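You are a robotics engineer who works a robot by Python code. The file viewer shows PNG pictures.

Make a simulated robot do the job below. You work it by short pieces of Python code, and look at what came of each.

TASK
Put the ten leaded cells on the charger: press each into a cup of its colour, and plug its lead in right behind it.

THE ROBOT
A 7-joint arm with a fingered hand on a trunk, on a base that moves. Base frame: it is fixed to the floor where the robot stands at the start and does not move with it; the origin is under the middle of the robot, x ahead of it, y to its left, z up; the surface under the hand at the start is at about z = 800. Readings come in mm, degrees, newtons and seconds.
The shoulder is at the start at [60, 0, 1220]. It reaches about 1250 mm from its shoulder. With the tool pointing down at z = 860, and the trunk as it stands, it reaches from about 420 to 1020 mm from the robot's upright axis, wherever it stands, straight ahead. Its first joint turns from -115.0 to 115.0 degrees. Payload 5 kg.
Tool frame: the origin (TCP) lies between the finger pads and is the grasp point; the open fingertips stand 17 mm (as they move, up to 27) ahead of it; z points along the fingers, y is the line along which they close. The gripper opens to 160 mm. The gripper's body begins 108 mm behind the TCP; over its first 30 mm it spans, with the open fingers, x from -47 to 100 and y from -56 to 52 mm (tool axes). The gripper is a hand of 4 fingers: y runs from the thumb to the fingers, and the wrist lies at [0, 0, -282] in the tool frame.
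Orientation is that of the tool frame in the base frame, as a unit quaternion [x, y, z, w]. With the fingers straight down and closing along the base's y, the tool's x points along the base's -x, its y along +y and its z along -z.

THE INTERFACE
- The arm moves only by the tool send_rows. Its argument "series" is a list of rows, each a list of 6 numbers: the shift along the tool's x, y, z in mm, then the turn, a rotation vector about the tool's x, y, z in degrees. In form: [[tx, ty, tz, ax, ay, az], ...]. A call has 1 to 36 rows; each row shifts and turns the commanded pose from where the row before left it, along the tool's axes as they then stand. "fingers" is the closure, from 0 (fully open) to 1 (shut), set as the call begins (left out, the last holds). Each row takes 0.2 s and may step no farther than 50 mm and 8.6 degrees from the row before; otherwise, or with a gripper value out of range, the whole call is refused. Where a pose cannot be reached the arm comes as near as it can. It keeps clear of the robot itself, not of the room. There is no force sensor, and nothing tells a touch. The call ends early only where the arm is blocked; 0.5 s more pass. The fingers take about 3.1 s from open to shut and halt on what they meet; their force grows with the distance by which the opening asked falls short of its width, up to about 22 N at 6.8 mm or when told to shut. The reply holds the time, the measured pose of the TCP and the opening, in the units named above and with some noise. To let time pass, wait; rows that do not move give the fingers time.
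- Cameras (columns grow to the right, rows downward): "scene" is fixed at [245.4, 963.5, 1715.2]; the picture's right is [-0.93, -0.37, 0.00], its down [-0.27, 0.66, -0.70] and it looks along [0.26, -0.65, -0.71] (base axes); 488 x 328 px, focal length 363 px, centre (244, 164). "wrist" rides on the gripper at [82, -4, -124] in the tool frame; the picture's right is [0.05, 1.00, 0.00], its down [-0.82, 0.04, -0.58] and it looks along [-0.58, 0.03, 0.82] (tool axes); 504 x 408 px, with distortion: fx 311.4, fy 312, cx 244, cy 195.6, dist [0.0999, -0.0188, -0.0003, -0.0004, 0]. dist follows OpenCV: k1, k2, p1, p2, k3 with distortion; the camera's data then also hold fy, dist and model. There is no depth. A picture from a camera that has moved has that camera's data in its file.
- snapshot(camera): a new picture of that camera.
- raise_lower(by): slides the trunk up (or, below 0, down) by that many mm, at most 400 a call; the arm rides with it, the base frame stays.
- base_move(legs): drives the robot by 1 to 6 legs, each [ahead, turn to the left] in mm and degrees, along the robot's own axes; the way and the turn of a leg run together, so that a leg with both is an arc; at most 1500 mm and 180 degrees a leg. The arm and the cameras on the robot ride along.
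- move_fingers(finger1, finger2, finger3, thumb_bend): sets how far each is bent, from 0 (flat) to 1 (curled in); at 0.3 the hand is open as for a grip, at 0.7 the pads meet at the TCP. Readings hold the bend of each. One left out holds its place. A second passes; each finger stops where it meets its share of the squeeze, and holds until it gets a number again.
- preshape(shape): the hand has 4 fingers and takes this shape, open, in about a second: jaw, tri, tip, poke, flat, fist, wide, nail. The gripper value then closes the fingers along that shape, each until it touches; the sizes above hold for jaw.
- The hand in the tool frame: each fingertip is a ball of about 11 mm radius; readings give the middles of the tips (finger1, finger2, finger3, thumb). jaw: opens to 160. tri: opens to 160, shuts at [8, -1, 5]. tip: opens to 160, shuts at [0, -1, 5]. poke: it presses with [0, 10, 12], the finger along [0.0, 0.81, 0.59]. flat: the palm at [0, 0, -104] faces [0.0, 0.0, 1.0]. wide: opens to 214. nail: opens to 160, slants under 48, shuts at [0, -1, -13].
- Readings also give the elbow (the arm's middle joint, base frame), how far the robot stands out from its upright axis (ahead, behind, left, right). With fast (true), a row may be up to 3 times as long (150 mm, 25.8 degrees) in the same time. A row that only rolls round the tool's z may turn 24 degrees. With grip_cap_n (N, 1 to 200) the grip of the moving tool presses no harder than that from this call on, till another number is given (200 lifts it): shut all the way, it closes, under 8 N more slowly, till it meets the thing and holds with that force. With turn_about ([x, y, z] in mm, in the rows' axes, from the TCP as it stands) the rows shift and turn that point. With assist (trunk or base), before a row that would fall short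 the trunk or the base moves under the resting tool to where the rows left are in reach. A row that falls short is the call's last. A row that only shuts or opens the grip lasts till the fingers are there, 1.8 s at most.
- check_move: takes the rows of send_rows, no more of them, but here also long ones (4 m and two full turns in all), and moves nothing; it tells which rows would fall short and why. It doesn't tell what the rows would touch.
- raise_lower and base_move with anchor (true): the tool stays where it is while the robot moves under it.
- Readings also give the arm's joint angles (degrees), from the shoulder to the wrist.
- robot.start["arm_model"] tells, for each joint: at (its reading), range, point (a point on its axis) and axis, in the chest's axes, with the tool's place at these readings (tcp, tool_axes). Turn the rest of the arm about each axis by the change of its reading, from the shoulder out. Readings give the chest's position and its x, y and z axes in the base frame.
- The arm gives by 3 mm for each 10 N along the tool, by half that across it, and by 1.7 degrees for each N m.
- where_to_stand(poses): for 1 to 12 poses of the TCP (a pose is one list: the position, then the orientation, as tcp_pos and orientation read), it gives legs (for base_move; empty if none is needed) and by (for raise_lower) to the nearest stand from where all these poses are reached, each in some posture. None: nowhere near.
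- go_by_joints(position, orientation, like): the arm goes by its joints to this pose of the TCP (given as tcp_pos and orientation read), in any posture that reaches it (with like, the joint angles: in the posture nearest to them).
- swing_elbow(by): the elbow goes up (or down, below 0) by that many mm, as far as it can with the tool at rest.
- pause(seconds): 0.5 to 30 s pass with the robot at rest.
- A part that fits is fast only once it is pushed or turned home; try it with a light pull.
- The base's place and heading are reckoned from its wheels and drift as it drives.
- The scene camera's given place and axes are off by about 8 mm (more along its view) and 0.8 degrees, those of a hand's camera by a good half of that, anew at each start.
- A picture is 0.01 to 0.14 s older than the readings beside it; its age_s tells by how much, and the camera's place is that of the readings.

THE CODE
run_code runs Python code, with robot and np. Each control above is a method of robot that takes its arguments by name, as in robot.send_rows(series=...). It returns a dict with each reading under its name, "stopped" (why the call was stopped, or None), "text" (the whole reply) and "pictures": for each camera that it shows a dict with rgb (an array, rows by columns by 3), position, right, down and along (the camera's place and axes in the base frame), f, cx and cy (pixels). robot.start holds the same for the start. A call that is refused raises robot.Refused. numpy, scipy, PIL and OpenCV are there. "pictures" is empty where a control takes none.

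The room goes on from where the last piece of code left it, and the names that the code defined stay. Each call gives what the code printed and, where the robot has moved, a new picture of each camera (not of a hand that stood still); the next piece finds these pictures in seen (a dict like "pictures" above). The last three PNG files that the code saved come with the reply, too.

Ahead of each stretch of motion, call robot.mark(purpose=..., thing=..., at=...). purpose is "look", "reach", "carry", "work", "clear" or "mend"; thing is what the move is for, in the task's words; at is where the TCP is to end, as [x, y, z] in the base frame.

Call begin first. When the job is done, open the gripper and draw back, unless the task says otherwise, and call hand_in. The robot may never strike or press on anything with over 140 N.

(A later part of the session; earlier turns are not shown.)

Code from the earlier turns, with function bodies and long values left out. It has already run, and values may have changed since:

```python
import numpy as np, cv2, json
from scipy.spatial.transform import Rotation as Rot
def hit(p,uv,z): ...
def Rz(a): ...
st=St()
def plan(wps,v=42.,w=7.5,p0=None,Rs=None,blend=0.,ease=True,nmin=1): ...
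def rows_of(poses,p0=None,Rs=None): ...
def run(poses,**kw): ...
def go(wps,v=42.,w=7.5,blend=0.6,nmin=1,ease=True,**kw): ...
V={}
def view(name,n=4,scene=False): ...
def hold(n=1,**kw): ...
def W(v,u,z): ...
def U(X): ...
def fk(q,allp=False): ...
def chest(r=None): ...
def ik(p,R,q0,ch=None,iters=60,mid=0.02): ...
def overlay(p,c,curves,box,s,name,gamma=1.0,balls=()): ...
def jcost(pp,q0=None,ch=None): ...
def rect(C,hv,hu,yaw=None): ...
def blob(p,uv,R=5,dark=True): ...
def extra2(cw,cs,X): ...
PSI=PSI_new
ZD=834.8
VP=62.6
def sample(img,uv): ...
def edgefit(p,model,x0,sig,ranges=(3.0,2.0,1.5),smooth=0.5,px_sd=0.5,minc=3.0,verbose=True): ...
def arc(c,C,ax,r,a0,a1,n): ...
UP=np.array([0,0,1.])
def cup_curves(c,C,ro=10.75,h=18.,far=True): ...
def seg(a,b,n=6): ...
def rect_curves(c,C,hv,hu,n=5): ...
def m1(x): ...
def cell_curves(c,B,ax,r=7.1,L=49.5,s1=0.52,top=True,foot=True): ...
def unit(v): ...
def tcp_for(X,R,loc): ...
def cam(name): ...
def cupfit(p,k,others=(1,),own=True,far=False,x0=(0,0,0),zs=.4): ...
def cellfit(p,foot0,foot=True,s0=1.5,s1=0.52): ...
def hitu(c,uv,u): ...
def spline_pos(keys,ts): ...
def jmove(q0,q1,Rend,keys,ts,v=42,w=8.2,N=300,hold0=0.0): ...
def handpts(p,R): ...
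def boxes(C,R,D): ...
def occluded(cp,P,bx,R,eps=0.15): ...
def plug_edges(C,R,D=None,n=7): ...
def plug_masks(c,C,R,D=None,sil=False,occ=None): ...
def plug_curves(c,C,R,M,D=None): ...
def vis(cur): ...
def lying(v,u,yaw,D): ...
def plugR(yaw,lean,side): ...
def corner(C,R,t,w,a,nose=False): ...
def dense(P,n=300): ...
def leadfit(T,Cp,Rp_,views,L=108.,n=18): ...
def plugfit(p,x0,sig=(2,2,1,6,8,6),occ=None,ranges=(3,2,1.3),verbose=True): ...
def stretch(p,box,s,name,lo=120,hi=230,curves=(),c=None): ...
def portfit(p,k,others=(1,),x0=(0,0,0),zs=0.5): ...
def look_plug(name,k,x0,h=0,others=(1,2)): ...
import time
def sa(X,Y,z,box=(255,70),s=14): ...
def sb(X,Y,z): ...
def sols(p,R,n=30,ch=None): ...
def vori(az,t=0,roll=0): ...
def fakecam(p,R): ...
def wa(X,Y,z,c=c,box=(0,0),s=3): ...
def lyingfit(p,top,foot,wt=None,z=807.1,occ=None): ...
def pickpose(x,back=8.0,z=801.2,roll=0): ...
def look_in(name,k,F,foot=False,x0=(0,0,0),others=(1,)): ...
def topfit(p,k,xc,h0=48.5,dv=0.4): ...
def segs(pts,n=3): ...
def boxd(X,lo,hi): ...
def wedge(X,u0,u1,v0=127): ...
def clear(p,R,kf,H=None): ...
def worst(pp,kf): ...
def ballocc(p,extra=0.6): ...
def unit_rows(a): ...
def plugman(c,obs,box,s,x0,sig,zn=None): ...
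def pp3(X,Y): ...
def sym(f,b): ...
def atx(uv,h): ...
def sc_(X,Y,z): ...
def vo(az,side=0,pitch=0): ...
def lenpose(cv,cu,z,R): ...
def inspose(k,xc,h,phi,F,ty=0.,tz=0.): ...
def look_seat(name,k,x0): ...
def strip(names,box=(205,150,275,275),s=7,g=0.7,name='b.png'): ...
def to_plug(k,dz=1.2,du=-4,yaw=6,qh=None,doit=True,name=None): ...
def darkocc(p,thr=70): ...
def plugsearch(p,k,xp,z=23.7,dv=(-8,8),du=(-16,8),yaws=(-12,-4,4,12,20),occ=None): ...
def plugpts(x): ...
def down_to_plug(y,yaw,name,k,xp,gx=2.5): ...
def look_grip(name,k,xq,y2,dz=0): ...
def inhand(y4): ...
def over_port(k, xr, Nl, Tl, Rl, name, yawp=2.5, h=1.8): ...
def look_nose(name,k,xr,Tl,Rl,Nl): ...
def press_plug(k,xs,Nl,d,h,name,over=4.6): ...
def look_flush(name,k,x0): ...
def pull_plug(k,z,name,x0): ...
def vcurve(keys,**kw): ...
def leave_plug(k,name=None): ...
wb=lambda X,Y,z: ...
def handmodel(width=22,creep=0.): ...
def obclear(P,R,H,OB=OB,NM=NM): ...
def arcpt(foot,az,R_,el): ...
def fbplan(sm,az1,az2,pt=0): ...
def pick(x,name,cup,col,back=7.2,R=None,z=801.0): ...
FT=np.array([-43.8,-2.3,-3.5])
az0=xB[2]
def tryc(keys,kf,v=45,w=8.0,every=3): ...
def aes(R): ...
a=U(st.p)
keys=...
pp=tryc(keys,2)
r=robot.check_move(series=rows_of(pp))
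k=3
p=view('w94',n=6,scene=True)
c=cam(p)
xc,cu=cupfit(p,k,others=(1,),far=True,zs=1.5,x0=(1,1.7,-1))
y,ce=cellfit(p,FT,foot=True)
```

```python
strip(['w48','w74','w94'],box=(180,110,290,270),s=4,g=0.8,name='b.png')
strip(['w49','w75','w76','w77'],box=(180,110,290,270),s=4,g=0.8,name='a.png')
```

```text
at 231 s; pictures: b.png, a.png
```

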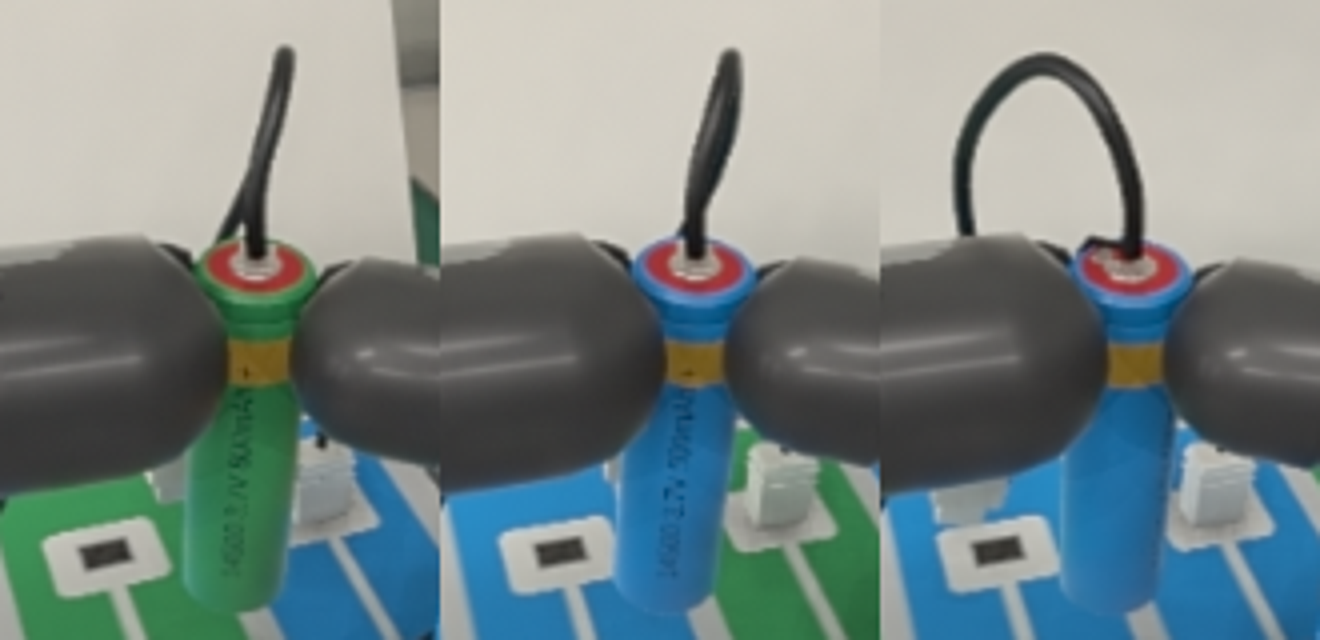

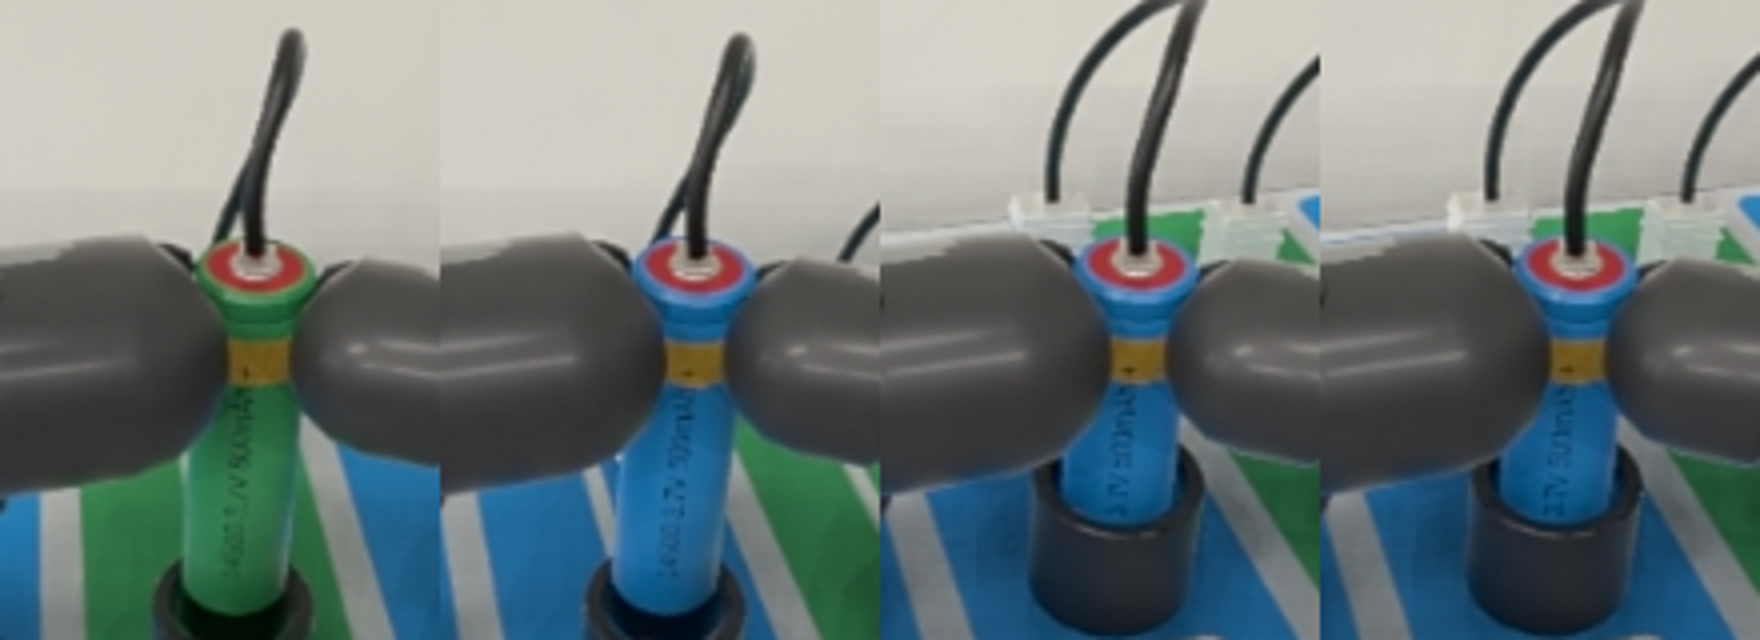

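```python
for n,uv in (('w48',(223,234.5)),('w94',(200,240))):
    c=cam(V[n]); a_=U(V[n]['cmd'][0])
    for z in (875,880,885,890,895,900):
        X=U(hit(c,uv,z)); d=X-a_; print(n,z,np.round(d[:2],1),'r',round(np.hypot(*d[:2]),1))
stretch(V['w94'],(180,220,230,260),20,'b.png',80,220)
im=V['w94']['scene']; stretch(im,(140,170,240,250),10,'a.png',0,255)
```

```text
w48 875 [32.3  0.3] r 32.3
w48 880 [27.1  2. ] r 27.2
w48 885 [22.   3.7] r 22.3
w48 890 [16.8  5.4] r 17.7
w48 895 [11.6  7.2] r 13.7
w48 900 [6.4 8.9] r 11.0
w94 875 [30.8 17.4] r 35.4
w94 880 [25.6 18.3] r 31.5
w94 885 [20.4 19.3] r 28.1
w94 890 [15.2 20.2] r 25.2
w94 895 [10.  21.1] r 23.3
w94 900 [ 4.8 22. ] r 22.5
at 231 s; pictures: b.png, a.png
```

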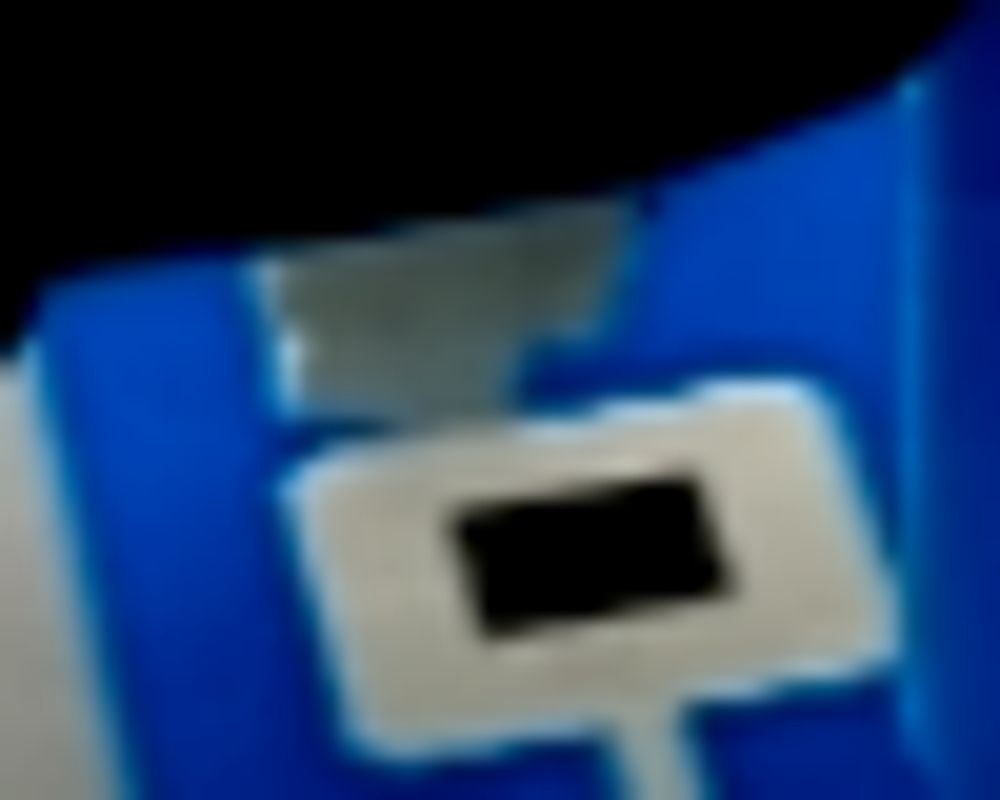

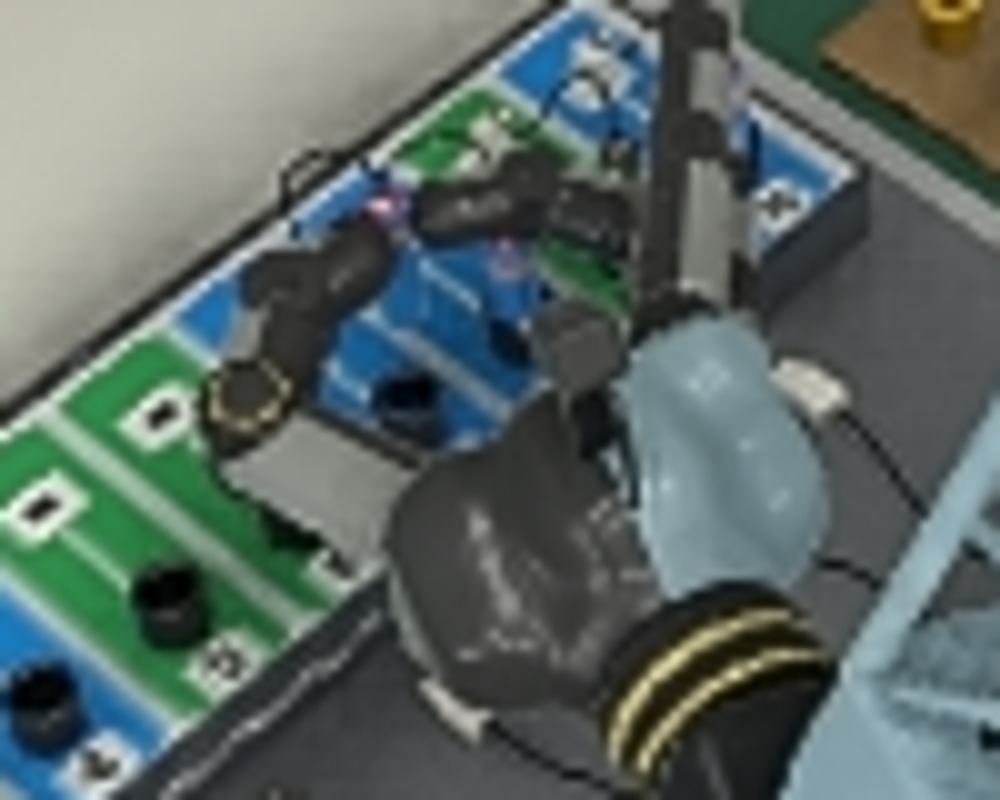

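```python
FT=np.array([-43.75,-2.4,-3.4]); TY=0.
go([inspose(k,xc,36,17,FT,TY)+(14,),inspose(k,xc,20.5,17,FT,TY)+(9,)],w=5); time.sleep(0.4)
xc2,y=look_in('w95',k,FT,x0=xc)
```

```text
t 232.1 stop None tcp [676.7 395.5 899.4] err [ 1.6  -1.65  1.49] rot err [-0.24  0.26 -0.  ] w 5.2 J [-63.8, 74.0, -11.5, 88.1, 99.1, -81.7, 70.7]
fit [-0.03  1.97 -1.62] sd [0.19 0.05 0.24] rms 0.44 n 91 / 92
fit [-43.78  -2.46  -3.24  -0.     0.01] sd [0.44 0.11 0.57 0.   0.01] rms 0.33 n 43 / 54
foot rel deck [ 1.71  0.54 20.96] with F [ 1.54  0.53 20.99]
at 232 s; pictures: scene, wrist, a.png
```

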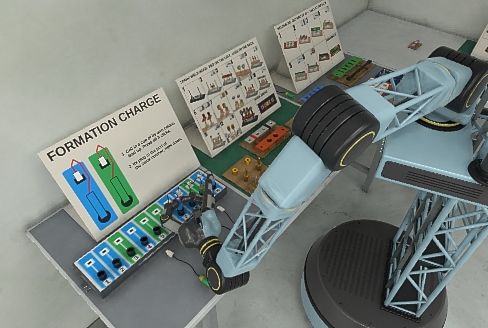

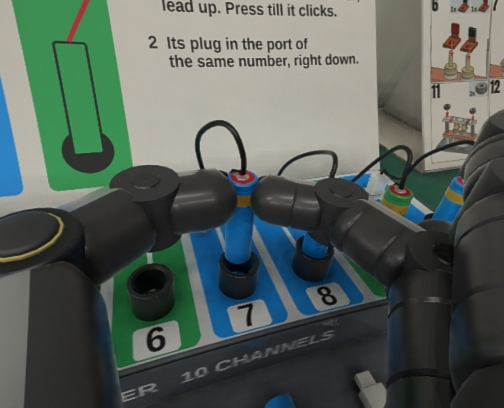

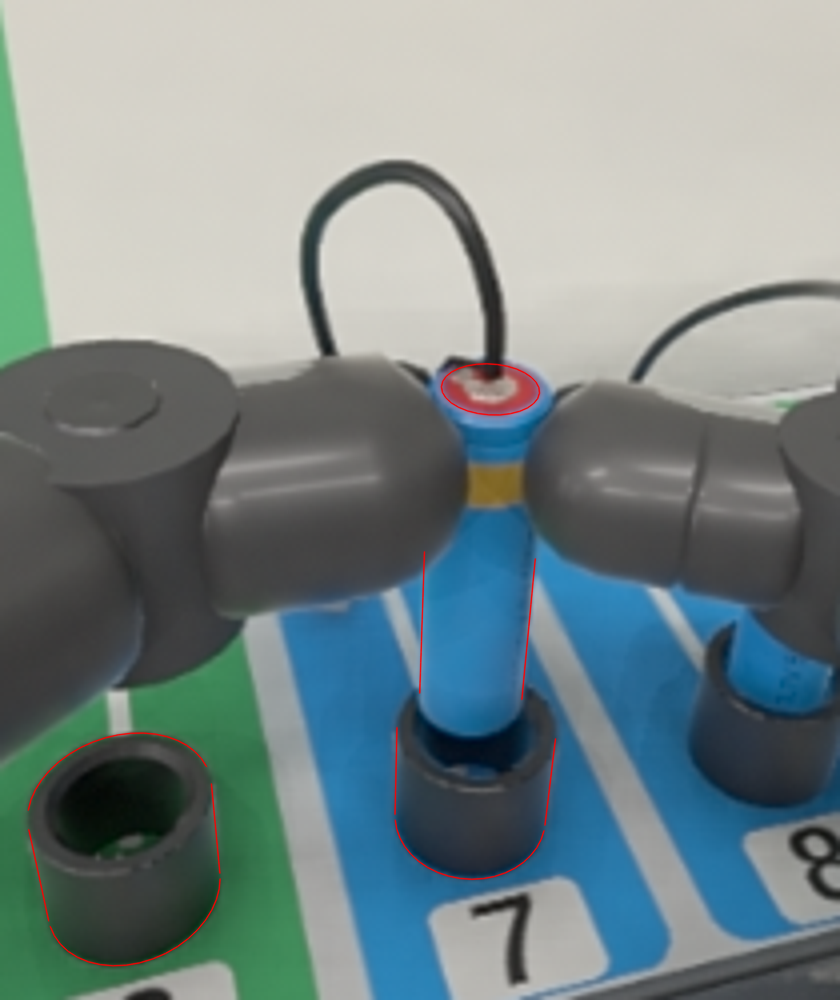

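```python
run([inspose(k,xc2,h,ph,FT,TY) for h,ph in ((19.5,17),(17.5,17),(13,17),(8.5,20))])
Pe,Re=inspose(k,xc2,-5,20,FT,TY)
robot.mark(purpose='work',thing='press the blue cell into cup 7',at=[float(v) for v in Pe])
run([(st.p.copy(),st.R)]*2+plan([(Pe,Re)],v=3.5,ease=False),fingers=1.0,grip_cap_n=25); time.sleep(0.4)
xs=look_seat('w96',k,xc2+[0,0,-4]); print(U(st.p))
```

```text
t 233.4 stop None tcp [673.6 396.5 887.1] err [ 0.33 -0.56  1.67] rot err [0.04 0.26 0.  ] w 5.2 J [-63.2, 75.8, -10.7, 85.1, 101.4, -83.3, 69.2]
t 234.9 stop None tcp [674.3 395.6 876. ] err [ 1.03 -1.46  4.07] rot err [0.37 0.33 0.03] w 3.1 J [-63.0, 76.9, -10.6, 84.2, 101.3, -83.4, 69.5]
fit [-0.02  2.02 -5.53] sd [0.58 0.25 0.73] rms 0.5 n 36 / 36
fit [ 0.27 -0.01 49.61] sd [0.48 0.22 0.34] rms 0.31 n 32 / 32
fit [ 0.17 -0.09 49.38] sd [0.42 0.36 0.29] rms 0.29 n 32 / 32
top vs neighbour 0.2279938930898595 [[30.3, 106.2, -0.8], [0.2, 12.1, -12.5], [-30.0, 95.3, 4.4], [0.1, -17.3, -12.7]]
[  2.34 136.55 871.93]
at 235 s; pictures: scene, wrist, a.png
```

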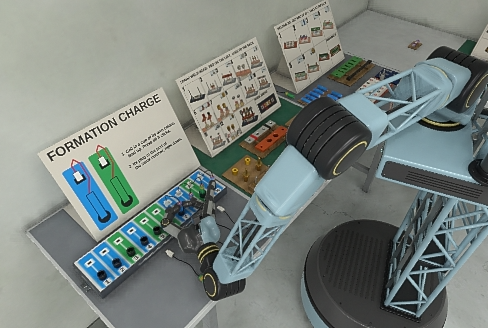

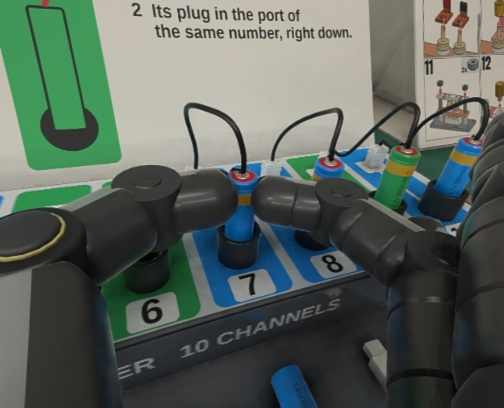

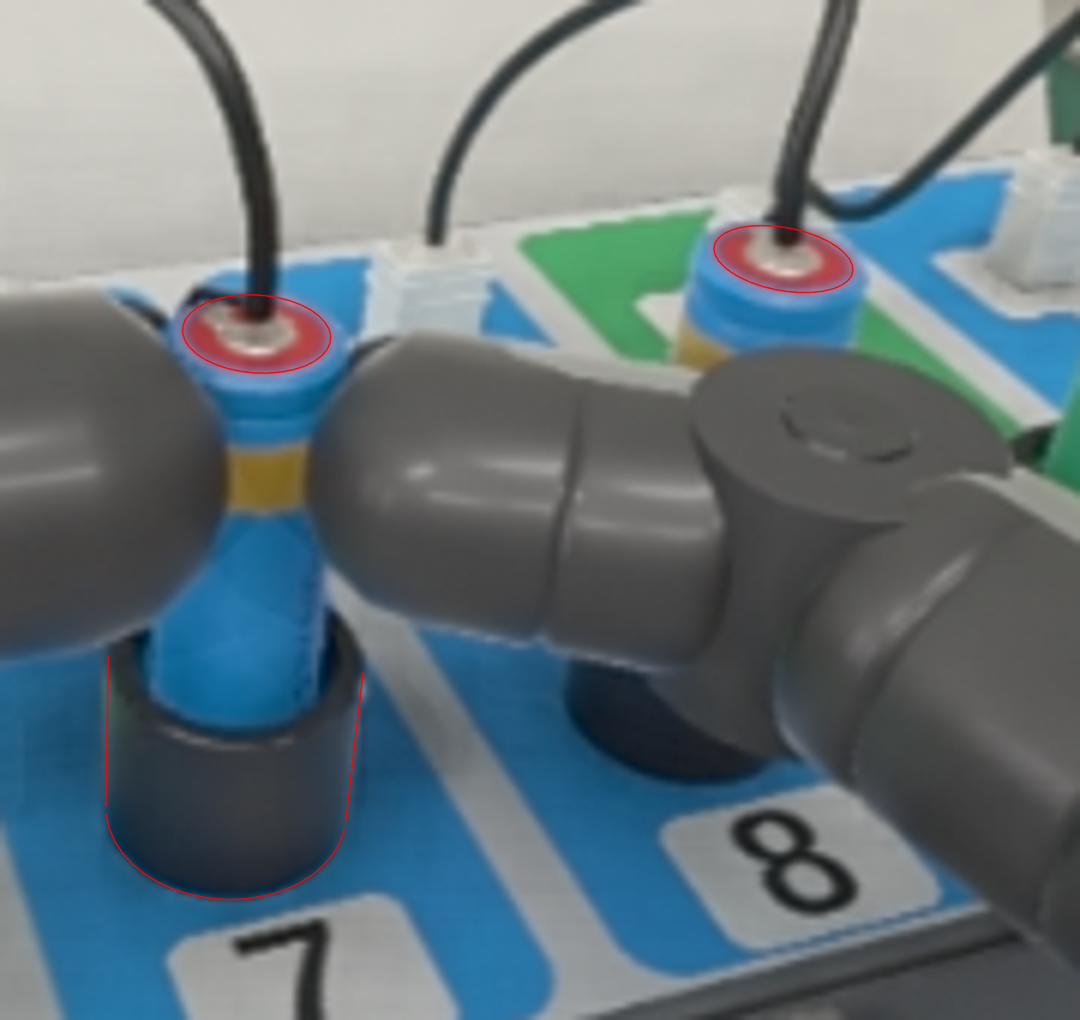

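```python
print('cell 8 pressed err',V['w76']['meas'][0]-V['w76']['cmd'][0],'pulled',V['w77']['meas'][0]-V['w77']['cmd'][0])
tgt=st.p.copy(); tgt[2]=877.6
robot.mark(purpose='work',thing='light pull on the cell in cup 7',at=[float(v) for v in tgt])
go([(tgt,st.R)],v=3,ease=False); time.sleep(0.4)
xs2=look_seat('w97',k,xc2+[0,0,1])
```

```text
cell 8 pressed err [ 1.39 -1.8   3.91] pulled [ 1.09 -1.9  -1.6 ]
t 235.6 stop None tcp [674.3 395.8 876.2] err [ 1.03 -1.26 -1.4 ] rot err [-0.32  0.   -0.26] w 3.1 J [-62.8, 76.7, -10.4, 84.1, 101.7, -83.5, 69.0]
fit [ 0.48  1.77 -0.48] sd [0.6  0.26 0.75] rms 0.5 n 35 / 36
fit [ 0.13  0.02 49.83] sd [0.4  0.19 0.28] rms 0.27 n 31 / 32
fit [ 0.14 -0.12 49.57] sd [0.41 0.35 0.29] rms 0.29 n 32 / 32
top vs neighbour 0.2574964082096045 [[30.3, 106.2, -0.8], [0.2, 12.1, -12.5], [-30.0, 95.3, 4.4], [0.1, -17.3, -12.7]]
at 236 s; pictures: scene, wrist, a.png
```

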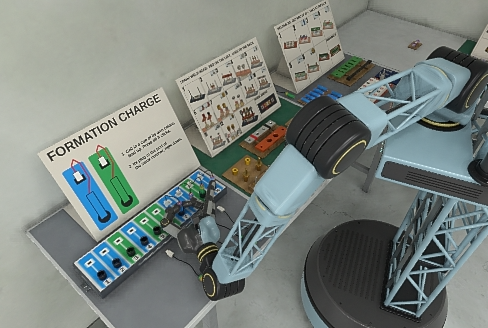

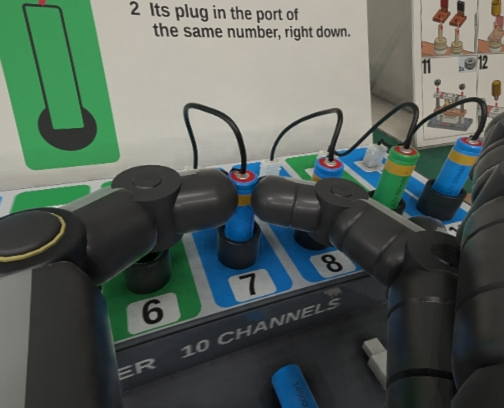

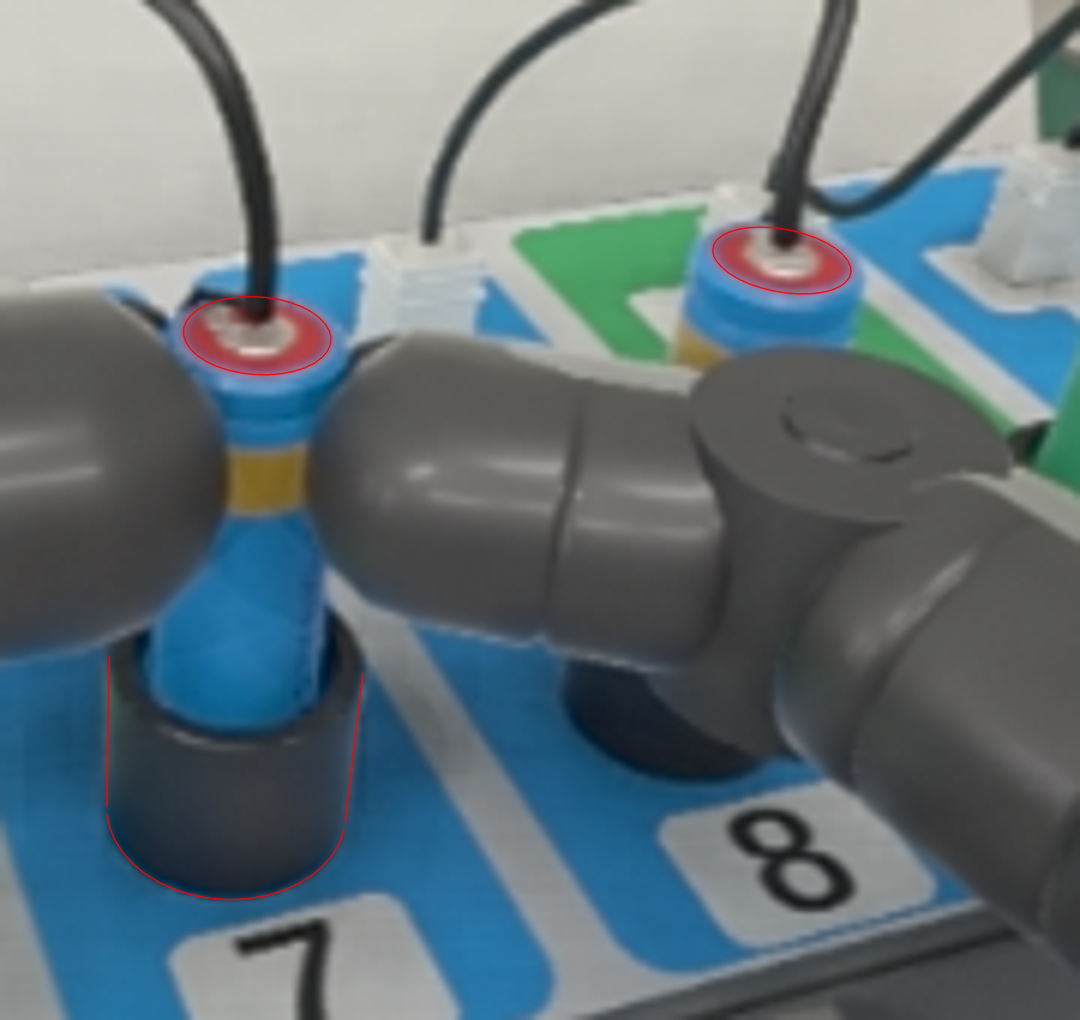

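```python
p=V['w97']; c=cam(p)
stretch(p,(170,140,300,200),10,'b.png',120,240)
for z in (858.5,852): print(U(hit(c,(194.3,168.5),z))-xs2-[VP,46*k,0])
print('plug 8',U(hit(c,(271.2,160),851.8))-xs2-[VP,46*(k-1),0])
q0=np.array(st.last['joint angles']); print(q0)
for qh in ([-30,45,20,97,157,-42,145],[-30,45,20,97,-23,41,-30]):
    Rend=plugR(6,0,-2); Pend=W(60,46*k+10,932)
    print(ik(Pend,Rend,qh,iters=120))
```

```text
[ -8.8   10.24 858.98]
[  1.98   7.93 852.48]
plug 8 [  0.17  -0.89 852.28]
[-62.8  76.7 -10.4  84.1 101.7 -83.5  69. ]
(array([ -6.22,  56.52,  37.85,  84.54, 141.04, -51.01, 157.68]), np.float64(0.0004941260044882615), np.float64(0.00012660860680421278), array([ 491.05,   73.84, 1465.43]))
(array([-17.7 ,  51.51,  18.61,  84.56, -18.31,  45.53, -35.65]), np.float64(6.701607843169314e-06), np.float64(2.9473615931296298e-06), array([ 453.63,  140.11, 1497.08]))
at 236 s; pictures: b.png
```

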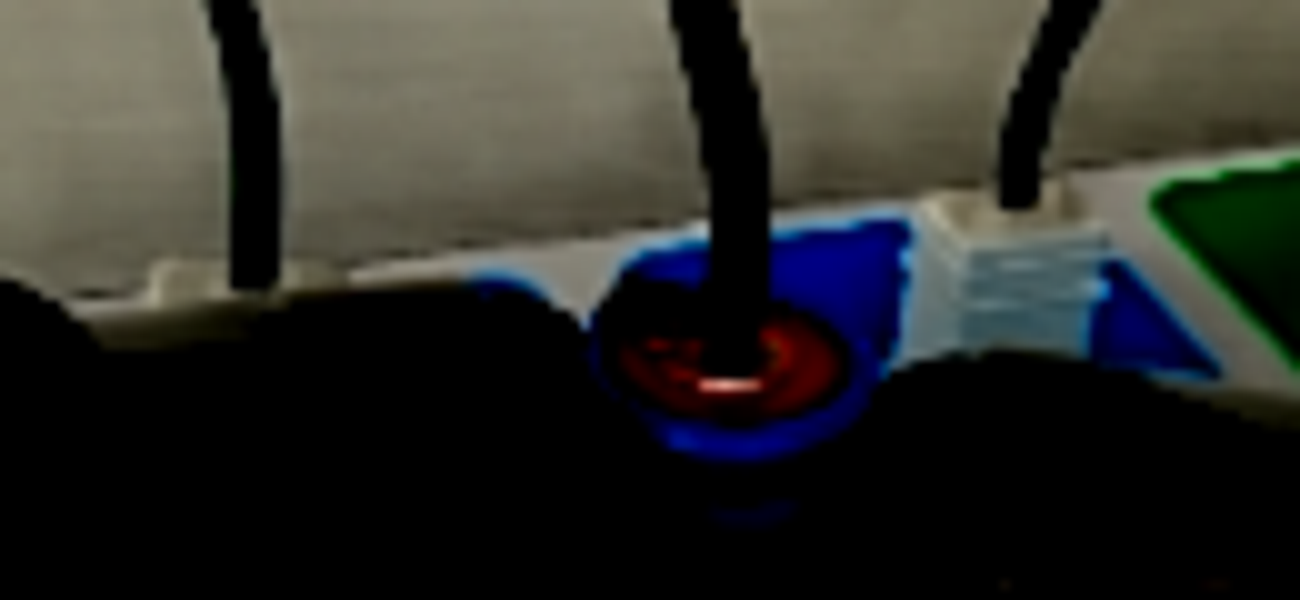

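```python
for yw in (6,-10,-20):
    Rend=plugR(yw,0,-2); Pend=W(55,46*k+8,932)
    for qh in ([-20,50,20,90,157,-42,145],[-30,45,20,97,-23,41,-30]):
        print(yw,np.round(ik(Pend,Rend,qh,iters=120)[0]), np.round(ik(W(62,46*k,845),Rend,qh,iters=120)[0]))
pp=to_plug(k,du=8,yaw=-8,qh=[-20,50,20,90,157,-42,145],doit=False)
cst,E,Q=jcost(pp); print(np.round(Q).astype(int).tolist())
print(robot.check_move(series=rows_of(pp))['text'])
```

```text
6 [ -6.  56.  38.  85. 141. -50. 158.] [ -8.  62.  33.  85. 140. -44. 158.]
6 [-18.  51.  19.  86. -18.  45. -35.] [-18.  58.  17.  85. -20.  39. -35.]
-10 [-11.  53.  29.  86. 150. -47. 169.] [-13.  59.  25.  85. 149. -41. 169.]
-10 [-21.  50.  14.  86. -14.  44. -22.] [-21.  57.  13.  85. -16.  38. -21.]
-20 [-17.  51.  20.  86. 159. -45. 172.] [-18.  58.  17.  85. 158. -39. 172.]
-20 [-22.  50.  12.  86. -12.  43. -13.] [-22.  57.  11.  85. -13.  37. -13.]
24 821 0.01 [-10.  54.  31.  85. 148. -48. 167.] [-18.  51.  17.  85. 162. -45. 158.] {'sign': (80, 22), 'b2': (240, 22), 'b3': (720, 0), 'leads': (16, 22), 'cups': (42, 0), 'deck': (49, 0), 'table': (52, 0), 'posts': (287, 0)}
[[-63, 77, -10, 84, 102, -84, 69], [-64, 76, -10, 85, 102, -84, 69], [-64, 73, -9, 85, 105, -84, 70], [-62, 70, -7, 84, 109, -83, 73], [-61, 68, -6, 84, 112, -82, 76], [-59, 65, -5, 83, 116, -82, 79], [-58, 63, -3, 82, 119, -81, 82], [-56, 61, -2, 81, 123, -81, 85], [-54, 60, -1, 81, 126, -80, 89], [-52, 59, 0, 80, 129, -79, 93], [-50, 58, 1, 79, 132, -78, 97], [-48, 57, 2, 78, 135, -76, 101], [-46, 56, 3, 78, 138, -75, 105], [-43, 55, 4, 77, 141, -73, 109], [-41, 55, 5, 77, 143, -72, 113], [-39, 54, 6, 77, 146, -70, 118], [-36, 53, 7, 77, 148, -68, 122], [-34, 52, 8, 78, 151, -66, 127], [-32, 52, 10, 78, 153, -63, 132], [-29, 51, 11, 79, 155, -61, 136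], [-27, 51, 12, 80, 157, -57, 141], [-25, 51, 14, 82, 159, -54, 146], [-22, 51, 15, 83, 161, -50, 151], [-20, 51, 16, 85, 162, -46, 156], [-18, 51, 17, 85, 162, -45, 158]]
every row is in reach
fingertips at the last pose, as now bent (base frame): [[752.0, 496.0, 937.0], [737.0, 397.0, 945.0], [801.0, 459.0, 932.0], [725.0, 371.0, 945.0]]
at 236 s; pictures: scene, wrist
```

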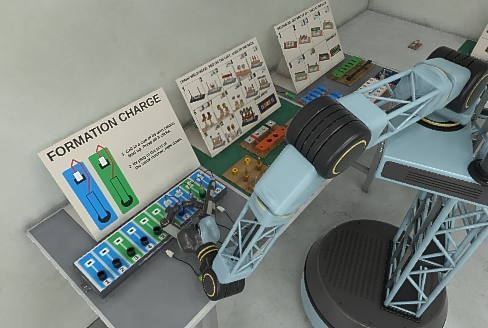

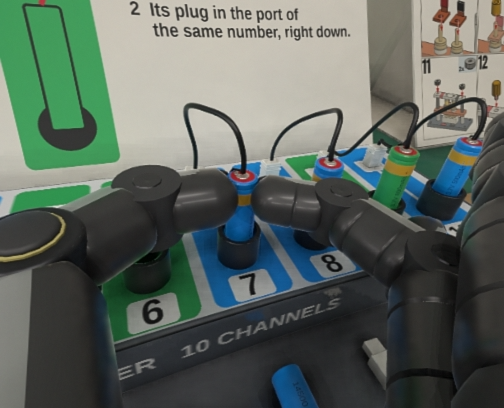

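```python
def to_plug2(k,Pend,Rend,qh,mid=None,dz=1.2,hold0=0.08,ts=(0,.1,.35,.7,1)):
    q0=np.array(st.last['joint angles'])
    q1,e,er,_=ik(Pend,Rend,qh,iters=120)
    P0=st.p-UP*dz
    keys=[P0,P0-st.R[:,2]*24+UP*22]+(mid or [W(-25,46*k+10,962),W(25,46*k+5,970)])+[Pend]
    pp=jmove(q0,q1,Rend,keys,list(ts),hold0=hold0); cst,E,Q=jcost(pp); print(len(pp),round(cst),round(E,2),np.round(q1),np.round(Q[-1]),worst(pp[1:],k))
    return pp,Q,keys
pp,Q,keys=to_plug2(k,W(55,46*k+8,932),plugR(-8,0,-2),[-30,45,20,97,-23,41,-30])
for i,(a_,b_) in enumerate(pp): print(i,np.round(U(a_)),np.round(Q[i+1]),np.round(Rz(-PSI)@b_[:,2],2),np.round(Rz(-PSI)@b_[:,1],2),clear(a_,b_,k)['leads'])
print(robot.check_move(series=rows_of(pp))['text'])
```

```text
26 3658 0.0 [-20.  50.  15.  86. -15.  44. -23.] [ -2.  60.  47.  86. -49.  54.  -2.] {'sign': (80, 18), 'b2': (223, 9), 'b3': (699, 4), 'leads': (16, 24), 'cups': (39, 0), 'deck': (48, 0), 'table': (58, 0), 'posts': (282, 1)}
0 [-11. 141. 886.] [-64.  76. -10.  85. 102. -84.  69.] [ 0.94 -0.34 -0.  ] [-0.34 -0.94  0.  ] 10
1 [-21. 145. 901.] [-65.  71.  -9.  90. 100. -80.  68.] [ 0.96 -0.28 -0.06] [-0.28 -0.96  0.05] 19
2 [-22. 146. 912.] [-65.  67.  -9.  97.  95. -74.  66.] [ 0.97 -0.19 -0.14] [-0.17 -0.98  0.11] 18
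3 [-23. 147. 925.] [-64.  62.  -9. 103.  89. -69.  65.] [ 0.97 -0.09 -0.22] [-0.06 -0.98  0.16] 20
4 [-24. 147. 938.] [-64.  58.  -9. 108.  83. -63.  63.] [ 0.96 -0.   -0.29] [ 0.06 -0.98  0.21] 28
5 [-25. 148. 949.] [-63.  53.  -9. 113.  76. -58.  61.] [ 0.93  0.09 -0.35] [ 0.19 -0.95  0.26] 34
6 [-25. 148. 958.] [-61.  50. -10. 117.  69. -53.  60.] [ 0.89  0.17 -0.41] [ 0.31 -0.9   0.29] 44
7 [-25. 148. 962.] [-60.  47. -10. 120.  61. -49.  59.] [ 0.85  0.25 -0.47] [ 0.43 -0.84  0.33] 48
8 [-24. 148. 964.] [-57.  45. -10. 122.  52. -44.  58.] [ 0.79  0.32 -0.52] [ 0.54 -0.76  0.35] 50
9 [-20. 147. 965.] [-55.  43. -10. 123.  42. -40.  58.] [ 0.73  0.38 -0.56] [ 0.64 -0.67  0.38] 49
10 [-15. 147. 966.] [-51.  41.  -9. 124.  32. -36.  57.] [ 0.66  0.44 -0.61] [ 0.73 -0.56  0.4 ] 48
11 [ -9. 146. 967.] [-47.  39.  -8. 124.  21. -32.  56.] [ 0.59  0.48 -0.65] [ 0.8  -0.44  0.41] 45
12 [ -2. 145. 968.] [-42.  38.  -6. 123.  11. -28.  55.] [ 0.52  0.51 -0.68] [ 0.85 -0.31  0.42] 43
13 [  5. 144. 969.] [-36.  38.  -3. 122.   1. -23.  54.] [ 0.45  0.53 -0.72] [ 0.89 -0.17  0.43] 42
14 [ 12. 143. 969.] [-30.  37.   1. 120.  -9. -18.  53.] [ 0.38  0.54 -0.75] [ 0.9  -0.03  0.43] 41
15 [ 18. 143. 970.] [-24.  38.   7. 117. -19. -13.  52.] [ 0.31  0.53 -0.79] [0.9  0.11 0.43] 41
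16 [ 23. 143. 970.] [-16.  39.  15. 115. -28.  -6.  51.] [ 0.25  0.52 -0.82] [0.87 0.25 0.42] 41
17 [ 28. 143. 970.] [ -8.  41.  24. 112. -36.   1.  47.] [ 0.19  0.5  -0.85] [0.83 0.38 0.41] 41
18 [ 32. 143. 968.] [ -2.  44.  32. 109. -41.  10.  42.] [ 0.14  0.46 -0.88] [0.77 0.51 0.39] 40
19 [ 36. 144. 965.] [  2.  47.  39. 105. -43.  18.  34.] [ 0.09  0.42 -0.9 ] [0.69 0.63 0.36] 39
20 [ 40. 144. 960.] [  4.  50.  43. 102. -45.  26.  27.] [ 0.06  0.36 -0.93] [0.6  0.73 0.32] 37
21 [ 43. 144. 955.] [  4.  53.  45.  98. -45.  33.  19.] [ 0.03  0.3  -0.95] [0.51 0.82 0.27] 33
22 [ 47. 145. 949.] [  4.  55.  47.  95. -46.  39.  13.] [ 0.01  0.23 -0.97] [0.4  0.89 0.22] 29
23 [ 50. 145. 942.] [  2.  57.  47.  91. -47.  46.   6.] [ 0.    0.15 -0.99] [0.29 0.94 0.15] 24
24 [ 54. 146. 935.] [ -0.  59.  47.  87. -48.  52.   0.] [ 0.    0.07 -1.  ] [0.18 0.98 0.07] 18
25 [ 55. 146. 932.] [ -2.  60.  47.  86. -49.  54.  -2.] [ 0.    0.03 -1.  ] [0.14 0.99 0.03] 16
every row is in reach
fingertips at the last pose, as now bent (base frame): [[748.0, 497.0, 937.0], [733.0, 399.0, 945.0], [796.0, 460.0, 932.0], [720.0, 373.0, 945.0]]
at 236 s; pictures: scene, wrist
```

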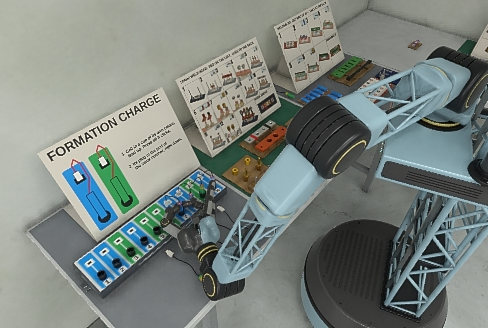

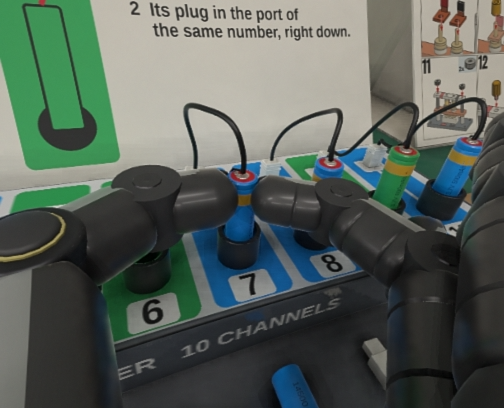

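```python
def jmove2(q0,q1,Rend,keys,ts,v=42,w=8.2,N=200,hold0=0.0,ch=None,R0=None,bump=None):
    """J3 and the wrist joints blend; J1,J2,J4 follow the position spline"""
    f=spline_pos(keys,ts); cp,cR=ch or chest(); xs=np.linspace(0,1,N); R0=st.R if R0 is None else R0
    Ra=cR@fk(q0)[1]; Rb=cR@fk(q1)[1]; ea=Rot.from_matrix(Ra.T@R0).as_rotvec(); eb=Rot.from_matrix(Rb.T@Rend).as_rotvec()
    dp0=np.asarray(keys[0])-(cp+cR@fk(q0)[0]); q=q0.copy(); Rs=[]; Qs=[]
    for x in xs:
        y=np.clip((x-hold0)/(1-hold0),0,1); qq=q0+(q1-q0)*y
        if bump is not None: qq=qq+np.asarray(bump)*np.sin(np.pi*y)
        qq[[0,1,3]]=q[[0,1,3]]; tp=cR.T@(f(x)-dp0*(1-x)-cp)
        for _ in range(5):
            a,b,P,A=fk(qq,True); J=np.cross(A,a-P).T[:,[0,1,3]]; qq[[0,1,3]]+=np.degrees(np.linalg.solve(J,tp-a))
        q=qq; Qs.append(q.copy()); Rs.append(cR@fk(q)[1]@Rot.from_rotvec(ea*(1-y)+eb*y).as_matrix())
    from scipy.spatial.transform import Slerp
    sl=Slerp(xs,Rot.from_matrix(Rs)); P=[f(x) for x in xs]
    dd=np.array([max(np.linalg.norm(P[i]-P[i+1])/v,np.degrees(Rot.from_matrix(Rs[i].T@Rs[i+1]).magnitude())/w,np.abs(Qs[i+1]-Qs[i]).max()/11,0.5/N) for i in range(N-1)])
    T=np.r_[0,np.cumsum(dd)]; n=int(np.ceil(T[-1]+1.2)); wt=np.ones(n); wt[0]=wt[-1]=.4; ss=np.cumsum(wt)/wt.sum()*T[-1]
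    out=[(f(x),sl(x).as_matrix()) for x in np.clip(np.interp(ss,T,xs),0,1)]; out[-1]=(np.asarray(keys[-1],float),Rend)
    return out
def to_plug2(k,Pend,Rend,qh,mid=None,dz=1.2,hold0=0.05,ts=(0,.1,.35,.7,1)):
    q0=np.array(st.last['joint angles'])
    q1,e,er,_=ik(Pend,Rend,qh,iters=120)
    P0=st.p-UP*dz
    keys=[P0,P0-st.R[:,2]*24+UP*22]+(mid or [W(-25,46*k+10,962),W(25,46*k+5,970)])+[Pend]
    pp=jmove2(q0,q1,Rend,keys,list(ts),hold0=hold0); cst,E,Q=jcost(pp); print(len(pp),round(cst),round(E,2),np.round(q1),np.round(Q[-1]),worst(pp[1:],k))
    return pp,Q,keys
pp,Q,keys=to_plug2(k,W(55,46*k+8,932),plugR(-8,0,-2),[-30,45,10,97,-13,41,-30])
for i,(a_,b_) in enumerate(pp): print(i,np.round(U(a_)),np.round(Q[i+1]),np.round(Rz(-PSI)@b_[:,2],2),np.round(Rz(-PSI)@b_[:,1],2),clear(a_,b_,k)['leads'])
print(robot.check_move(series=rows_of(pp))['text'])
```

```text
26 2181 0.0 [-24.  50.   9.  86.  -8.  43. -28.] [-22.  50.  12.  86. -11.  44. -26.] {'sign': (75, 19), 'b2': (232, 10), 'b3': (701, 3), 'leads': (16, 0), 'cups': (30, 0), 'deck': (43, 0), 'table': (49, 0), 'posts': (281, 1)}
0 [-10. 141. 886.] [-64.  76. -10.  86. 102. -84.  69.] [ 0.95 -0.33 -0.  ] [-0.33 -0.95  0.  ] 10
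1 [-18. 144. 894.] [-65.  72. -10.  91.  98. -80.  66.] [ 0.97 -0.25 -0.06] [-0.25 -0.96  0.1 ] 16
2 [-21. 145. 902.] [-65.  68.  -9.  96.  94. -75.  63.] [ 0.98 -0.18 -0.13] [-0.16 -0.97  0.19] 17
3 [-22. 146. 912.] [-64.  64.  -9. 101.  90. -70.  59.] [ 0.97 -0.11 -0.2 ] [-0.06 -0.96  0.26] 16
4 [-23. 147. 924.] [-63.  59.  -8. 106.  86. -65.  55.] [ 0.96 -0.05 -0.28] [ 0.05 -0.94  0.33] 19
5 [-24. 147. 937.] [-62.  55.  -8. 110.  82. -59.  51.] [ 0.93  0.02 -0.37] [ 0.17 -0.91  0.37] 28
6 [-25. 148. 949.] [-60.  51.  -7. 113.  77. -53.  47.] [ 0.89  0.09 -0.44] [ 0.29 -0.87  0.4 ] 38
7 [-25. 148. 958.] [-58.  47.  -7. 116.  72. -47.  43.] [ 0.84  0.15 -0.51] [ 0.41 -0.81  0.43] 45
8 [-25. 148. 962.] [-56.  44.  -7. 118.  67. -41.  39.] [ 0.79  0.21 -0.58] [ 0.52 -0.73  0.44] 49
9 [-23. 148. 964.] [-54.  42.  -7. 119.  61. -35.  36.] [ 0.73  0.26 -0.64] [ 0.62 -0.64  0.45] 50
10 [-19. 147. 965.] [-51.  40.  -7. 120.  55. -29.  33.] [ 0.66  0.3  -0.69] [ 0.71 -0.54  0.45] 49
11 [-12. 146. 967.] [-48.  38.  -7. 120.  48. -23.  30.] [ 0.59  0.34 -0.73] [ 0.79 -0.42  0.45] 47
12 [ -4. 145. 968.] [-44.  38.  -6. 119.  41. -17.  27.] [ 0.52  0.36 -0.77] [ 0.85 -0.3   0.44] 45
13 [  4. 144. 969.] [-40.  37.  -4. 117.  34. -12.  24.] [ 0.46  0.38 -0.8 ] [ 0.89 -0.16  0.43] 43
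14 [ 12. 143. 970.] [-36.  37.  -2. 116.  27.  -7.  21.] [ 0.39  0.4  -0.83] [ 0.91 -0.02  0.42] 43
15 [ 19. 143. 970.] [-31.  37.   1. 114.  22.  -2.  17.] [ 0.33  0.4  -0.86] [0.91 0.12 0.41] 43
16 [ 25. 143. 970.] [-28.  37.   4. 111.  17.   3.  12.] [ 0.28  0.39 -0.88] [0.89 0.25 0.39] 43
17 [ 29. 143. 969.] [-25.  38.   6. 109.  13.   8.   8.] [ 0.22  0.38 -0.9 ] [0.85 0.38 0.37] 43
18 [ 33. 143. 967.] [-23.  39.   8. 106.   9.  13.   3.] [ 0.17  0.35 -0.92] [0.79 0.51 0.35] 42
19 [ 37. 144. 963.] [-22.  41.   9. 103.   5.  18.  -2.] [ 0.13  0.32 -0.94] [0.72 0.62 0.31] 40
20 [ 41. 144. 959.] [-21.  42.  10. 100.   2.  23.  -6.] [ 0.09  0.28 -0.95] [0.63 0.73 0.28] 37
21 [ 45. 144. 953.] [-21.  44.  11.  97.  -1.  28. -11.] [ 0.06  0.24 -0.97] [0.53 0.82 0.23] 33
22 [ 48. 145. 948.] [-21.  45.  11.  94.  -4.  32. -15.] [ 0.04  0.18 -0.98] [0.42 0.89 0.18] 28
23 [ 51. 145. 941.] [-21.  47.  12.  90.  -7.  37. -20.] [ 0.02  0.12 -0.99] [0.31 0.94 0.12] 23
24 [ 54. 146. 935.] [-22.  49.  12.  87. -10.  42. -24.] [ 0.01  0.06 -1.  ] [0.19 0.98 0.06] 18
25 [ 55. 146. 932.] [-22.  50.  12.  86. -11.  44. -26.] [ 0.    0.03 -1.  ] [0.14 0.99 0.03] 16
every row is in reach
fingertips at the last pose, as now bent (base frame): [[747.0, 498.0, 937.0], [732.0, 399.0, 945.0], [796.0, 461.0, 932.0], [720.0, 373.0, 945.0]]
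at 236 s; pictures: scene, wrist
```

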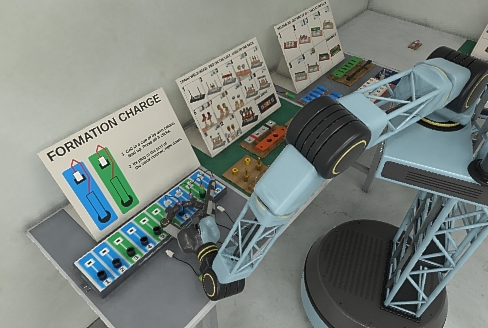

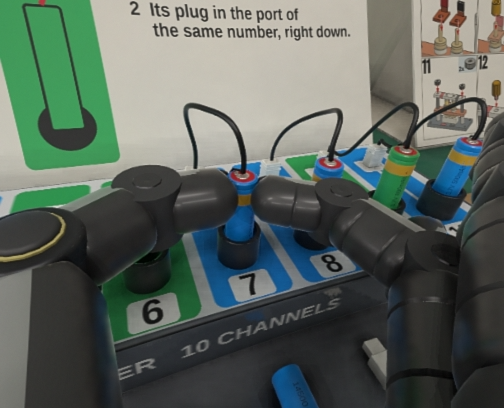

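```python
def do_to_plug(k,pp,keys,name):
    assert 'every row is in reach' in robot.check_move(series=rows_of(pp))['text']
    robot.mark(purpose='clear',thing='cell in cup %d'%(10-k),at=[float(x) for x in keys[1]])
    run([(keys[0],st.R)]*5,fingers=0.86,grip_cap_n=5)
    assert st.last['width']>19
    robot.mark(purpose='reach',thing='plug of the cell in cup %d'%(10-k),at=[float(x) for x in W(U(keys[-1])[0],U(keys[-1])[1],853)])
    run(pp); time.sleep(0.5)
    return view(name,n=8,scene=True)
p=do_to_plug(k,pp,keys,'w98'); c=cam(p)
xp,cu=portfit(p,k,(1,2,3),x0=(-0.5,2.2,0),zs=1.5)
stretch(p,(205,80,285,160),12,'a.png',30,230,curves=cu,c=c)
```

```text
t 237.1 stop None tcp [674.3 395.8 877.3] err [ 1.03 -1.26  0.9 ] rot err [-0.14  0.08 -0.23] w 21.8 J [-62.8, 76.9, -10.4, 83.9, 101.7, -83.6, 69.0]
t 242.8 stop None tcp [726.9 388.9 932. ] err [ 0.64 -0.79  0.  ] rot err [ 0.11 -0.04  0.15] w 22.2 J [-22.7, 50.0, 10.9, 85.7, -10.7, 43.6, -26.5]
fit [-1.31  2.35  0.23] sd [0.14 0.13 0.3 ] rms 0.4 n 117 / 120
at 243 s; pictures: scene, wrist, a.png
```

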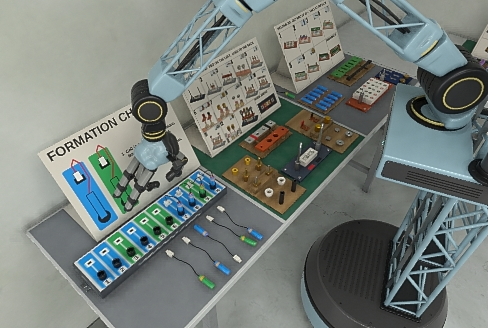

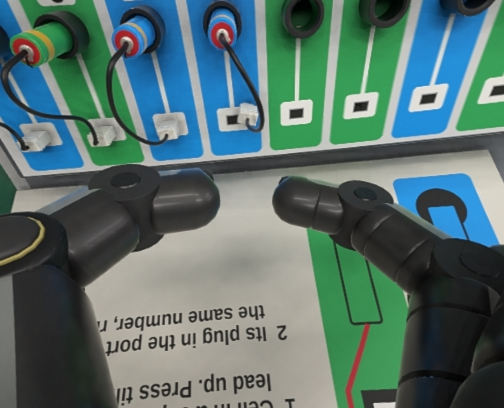

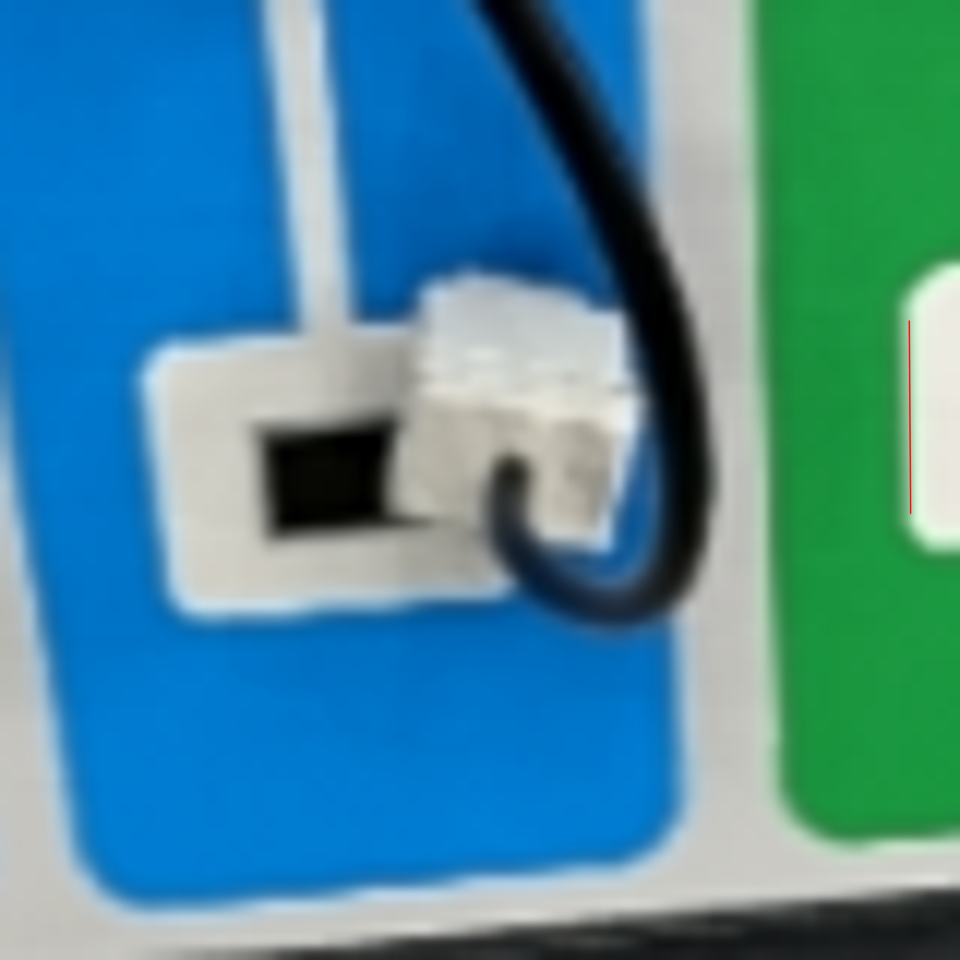

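```python
box=(228,92,268,132)
stretch(p,box,24,'a.png',140,250)
y=plugman(c,{'lead':(512,472),'tbL':(388,512),'tbR':(605,548),'tfR':(637,404),'tfL':(418,385),'shL':(418,290),'shR':(625,318)},(205,80),12,[54,46*k+12,858.5,-18,0,0],[3,3,.8,10,6,6])
Cq,Rq=W(*y[:3]),plugR(*y[3:]); pc=vis(plug_curves(c,Cq,Rq,plug_masks(c,Cq,Rq)))
stretch(p,box,24,'b.png',140,250,curves=pc,c=c)
print('nose rel port',U(plugpts(y)['nc'])-xp-[VP,46*k,ZD],'top',y[:3]-xp-[VP,46*k,ZD])
```

```text
[ 52.34 150.27 858.59 -13.18  -2.42  -3.14] [ 0.1 -1.5  1.3  0.2  1.1 -0.7 -0.9  2.5 -1.1 -0.5 -0.1 -0.3 -0.3  0.4 -0.6  0.1  0.1  0.5 -0.4 -0.5]
nose rel port [-7.69 10.96 -0.08] top [-8.95  9.92 23.57]
at 243 s; pictures: a.png, b.png
```

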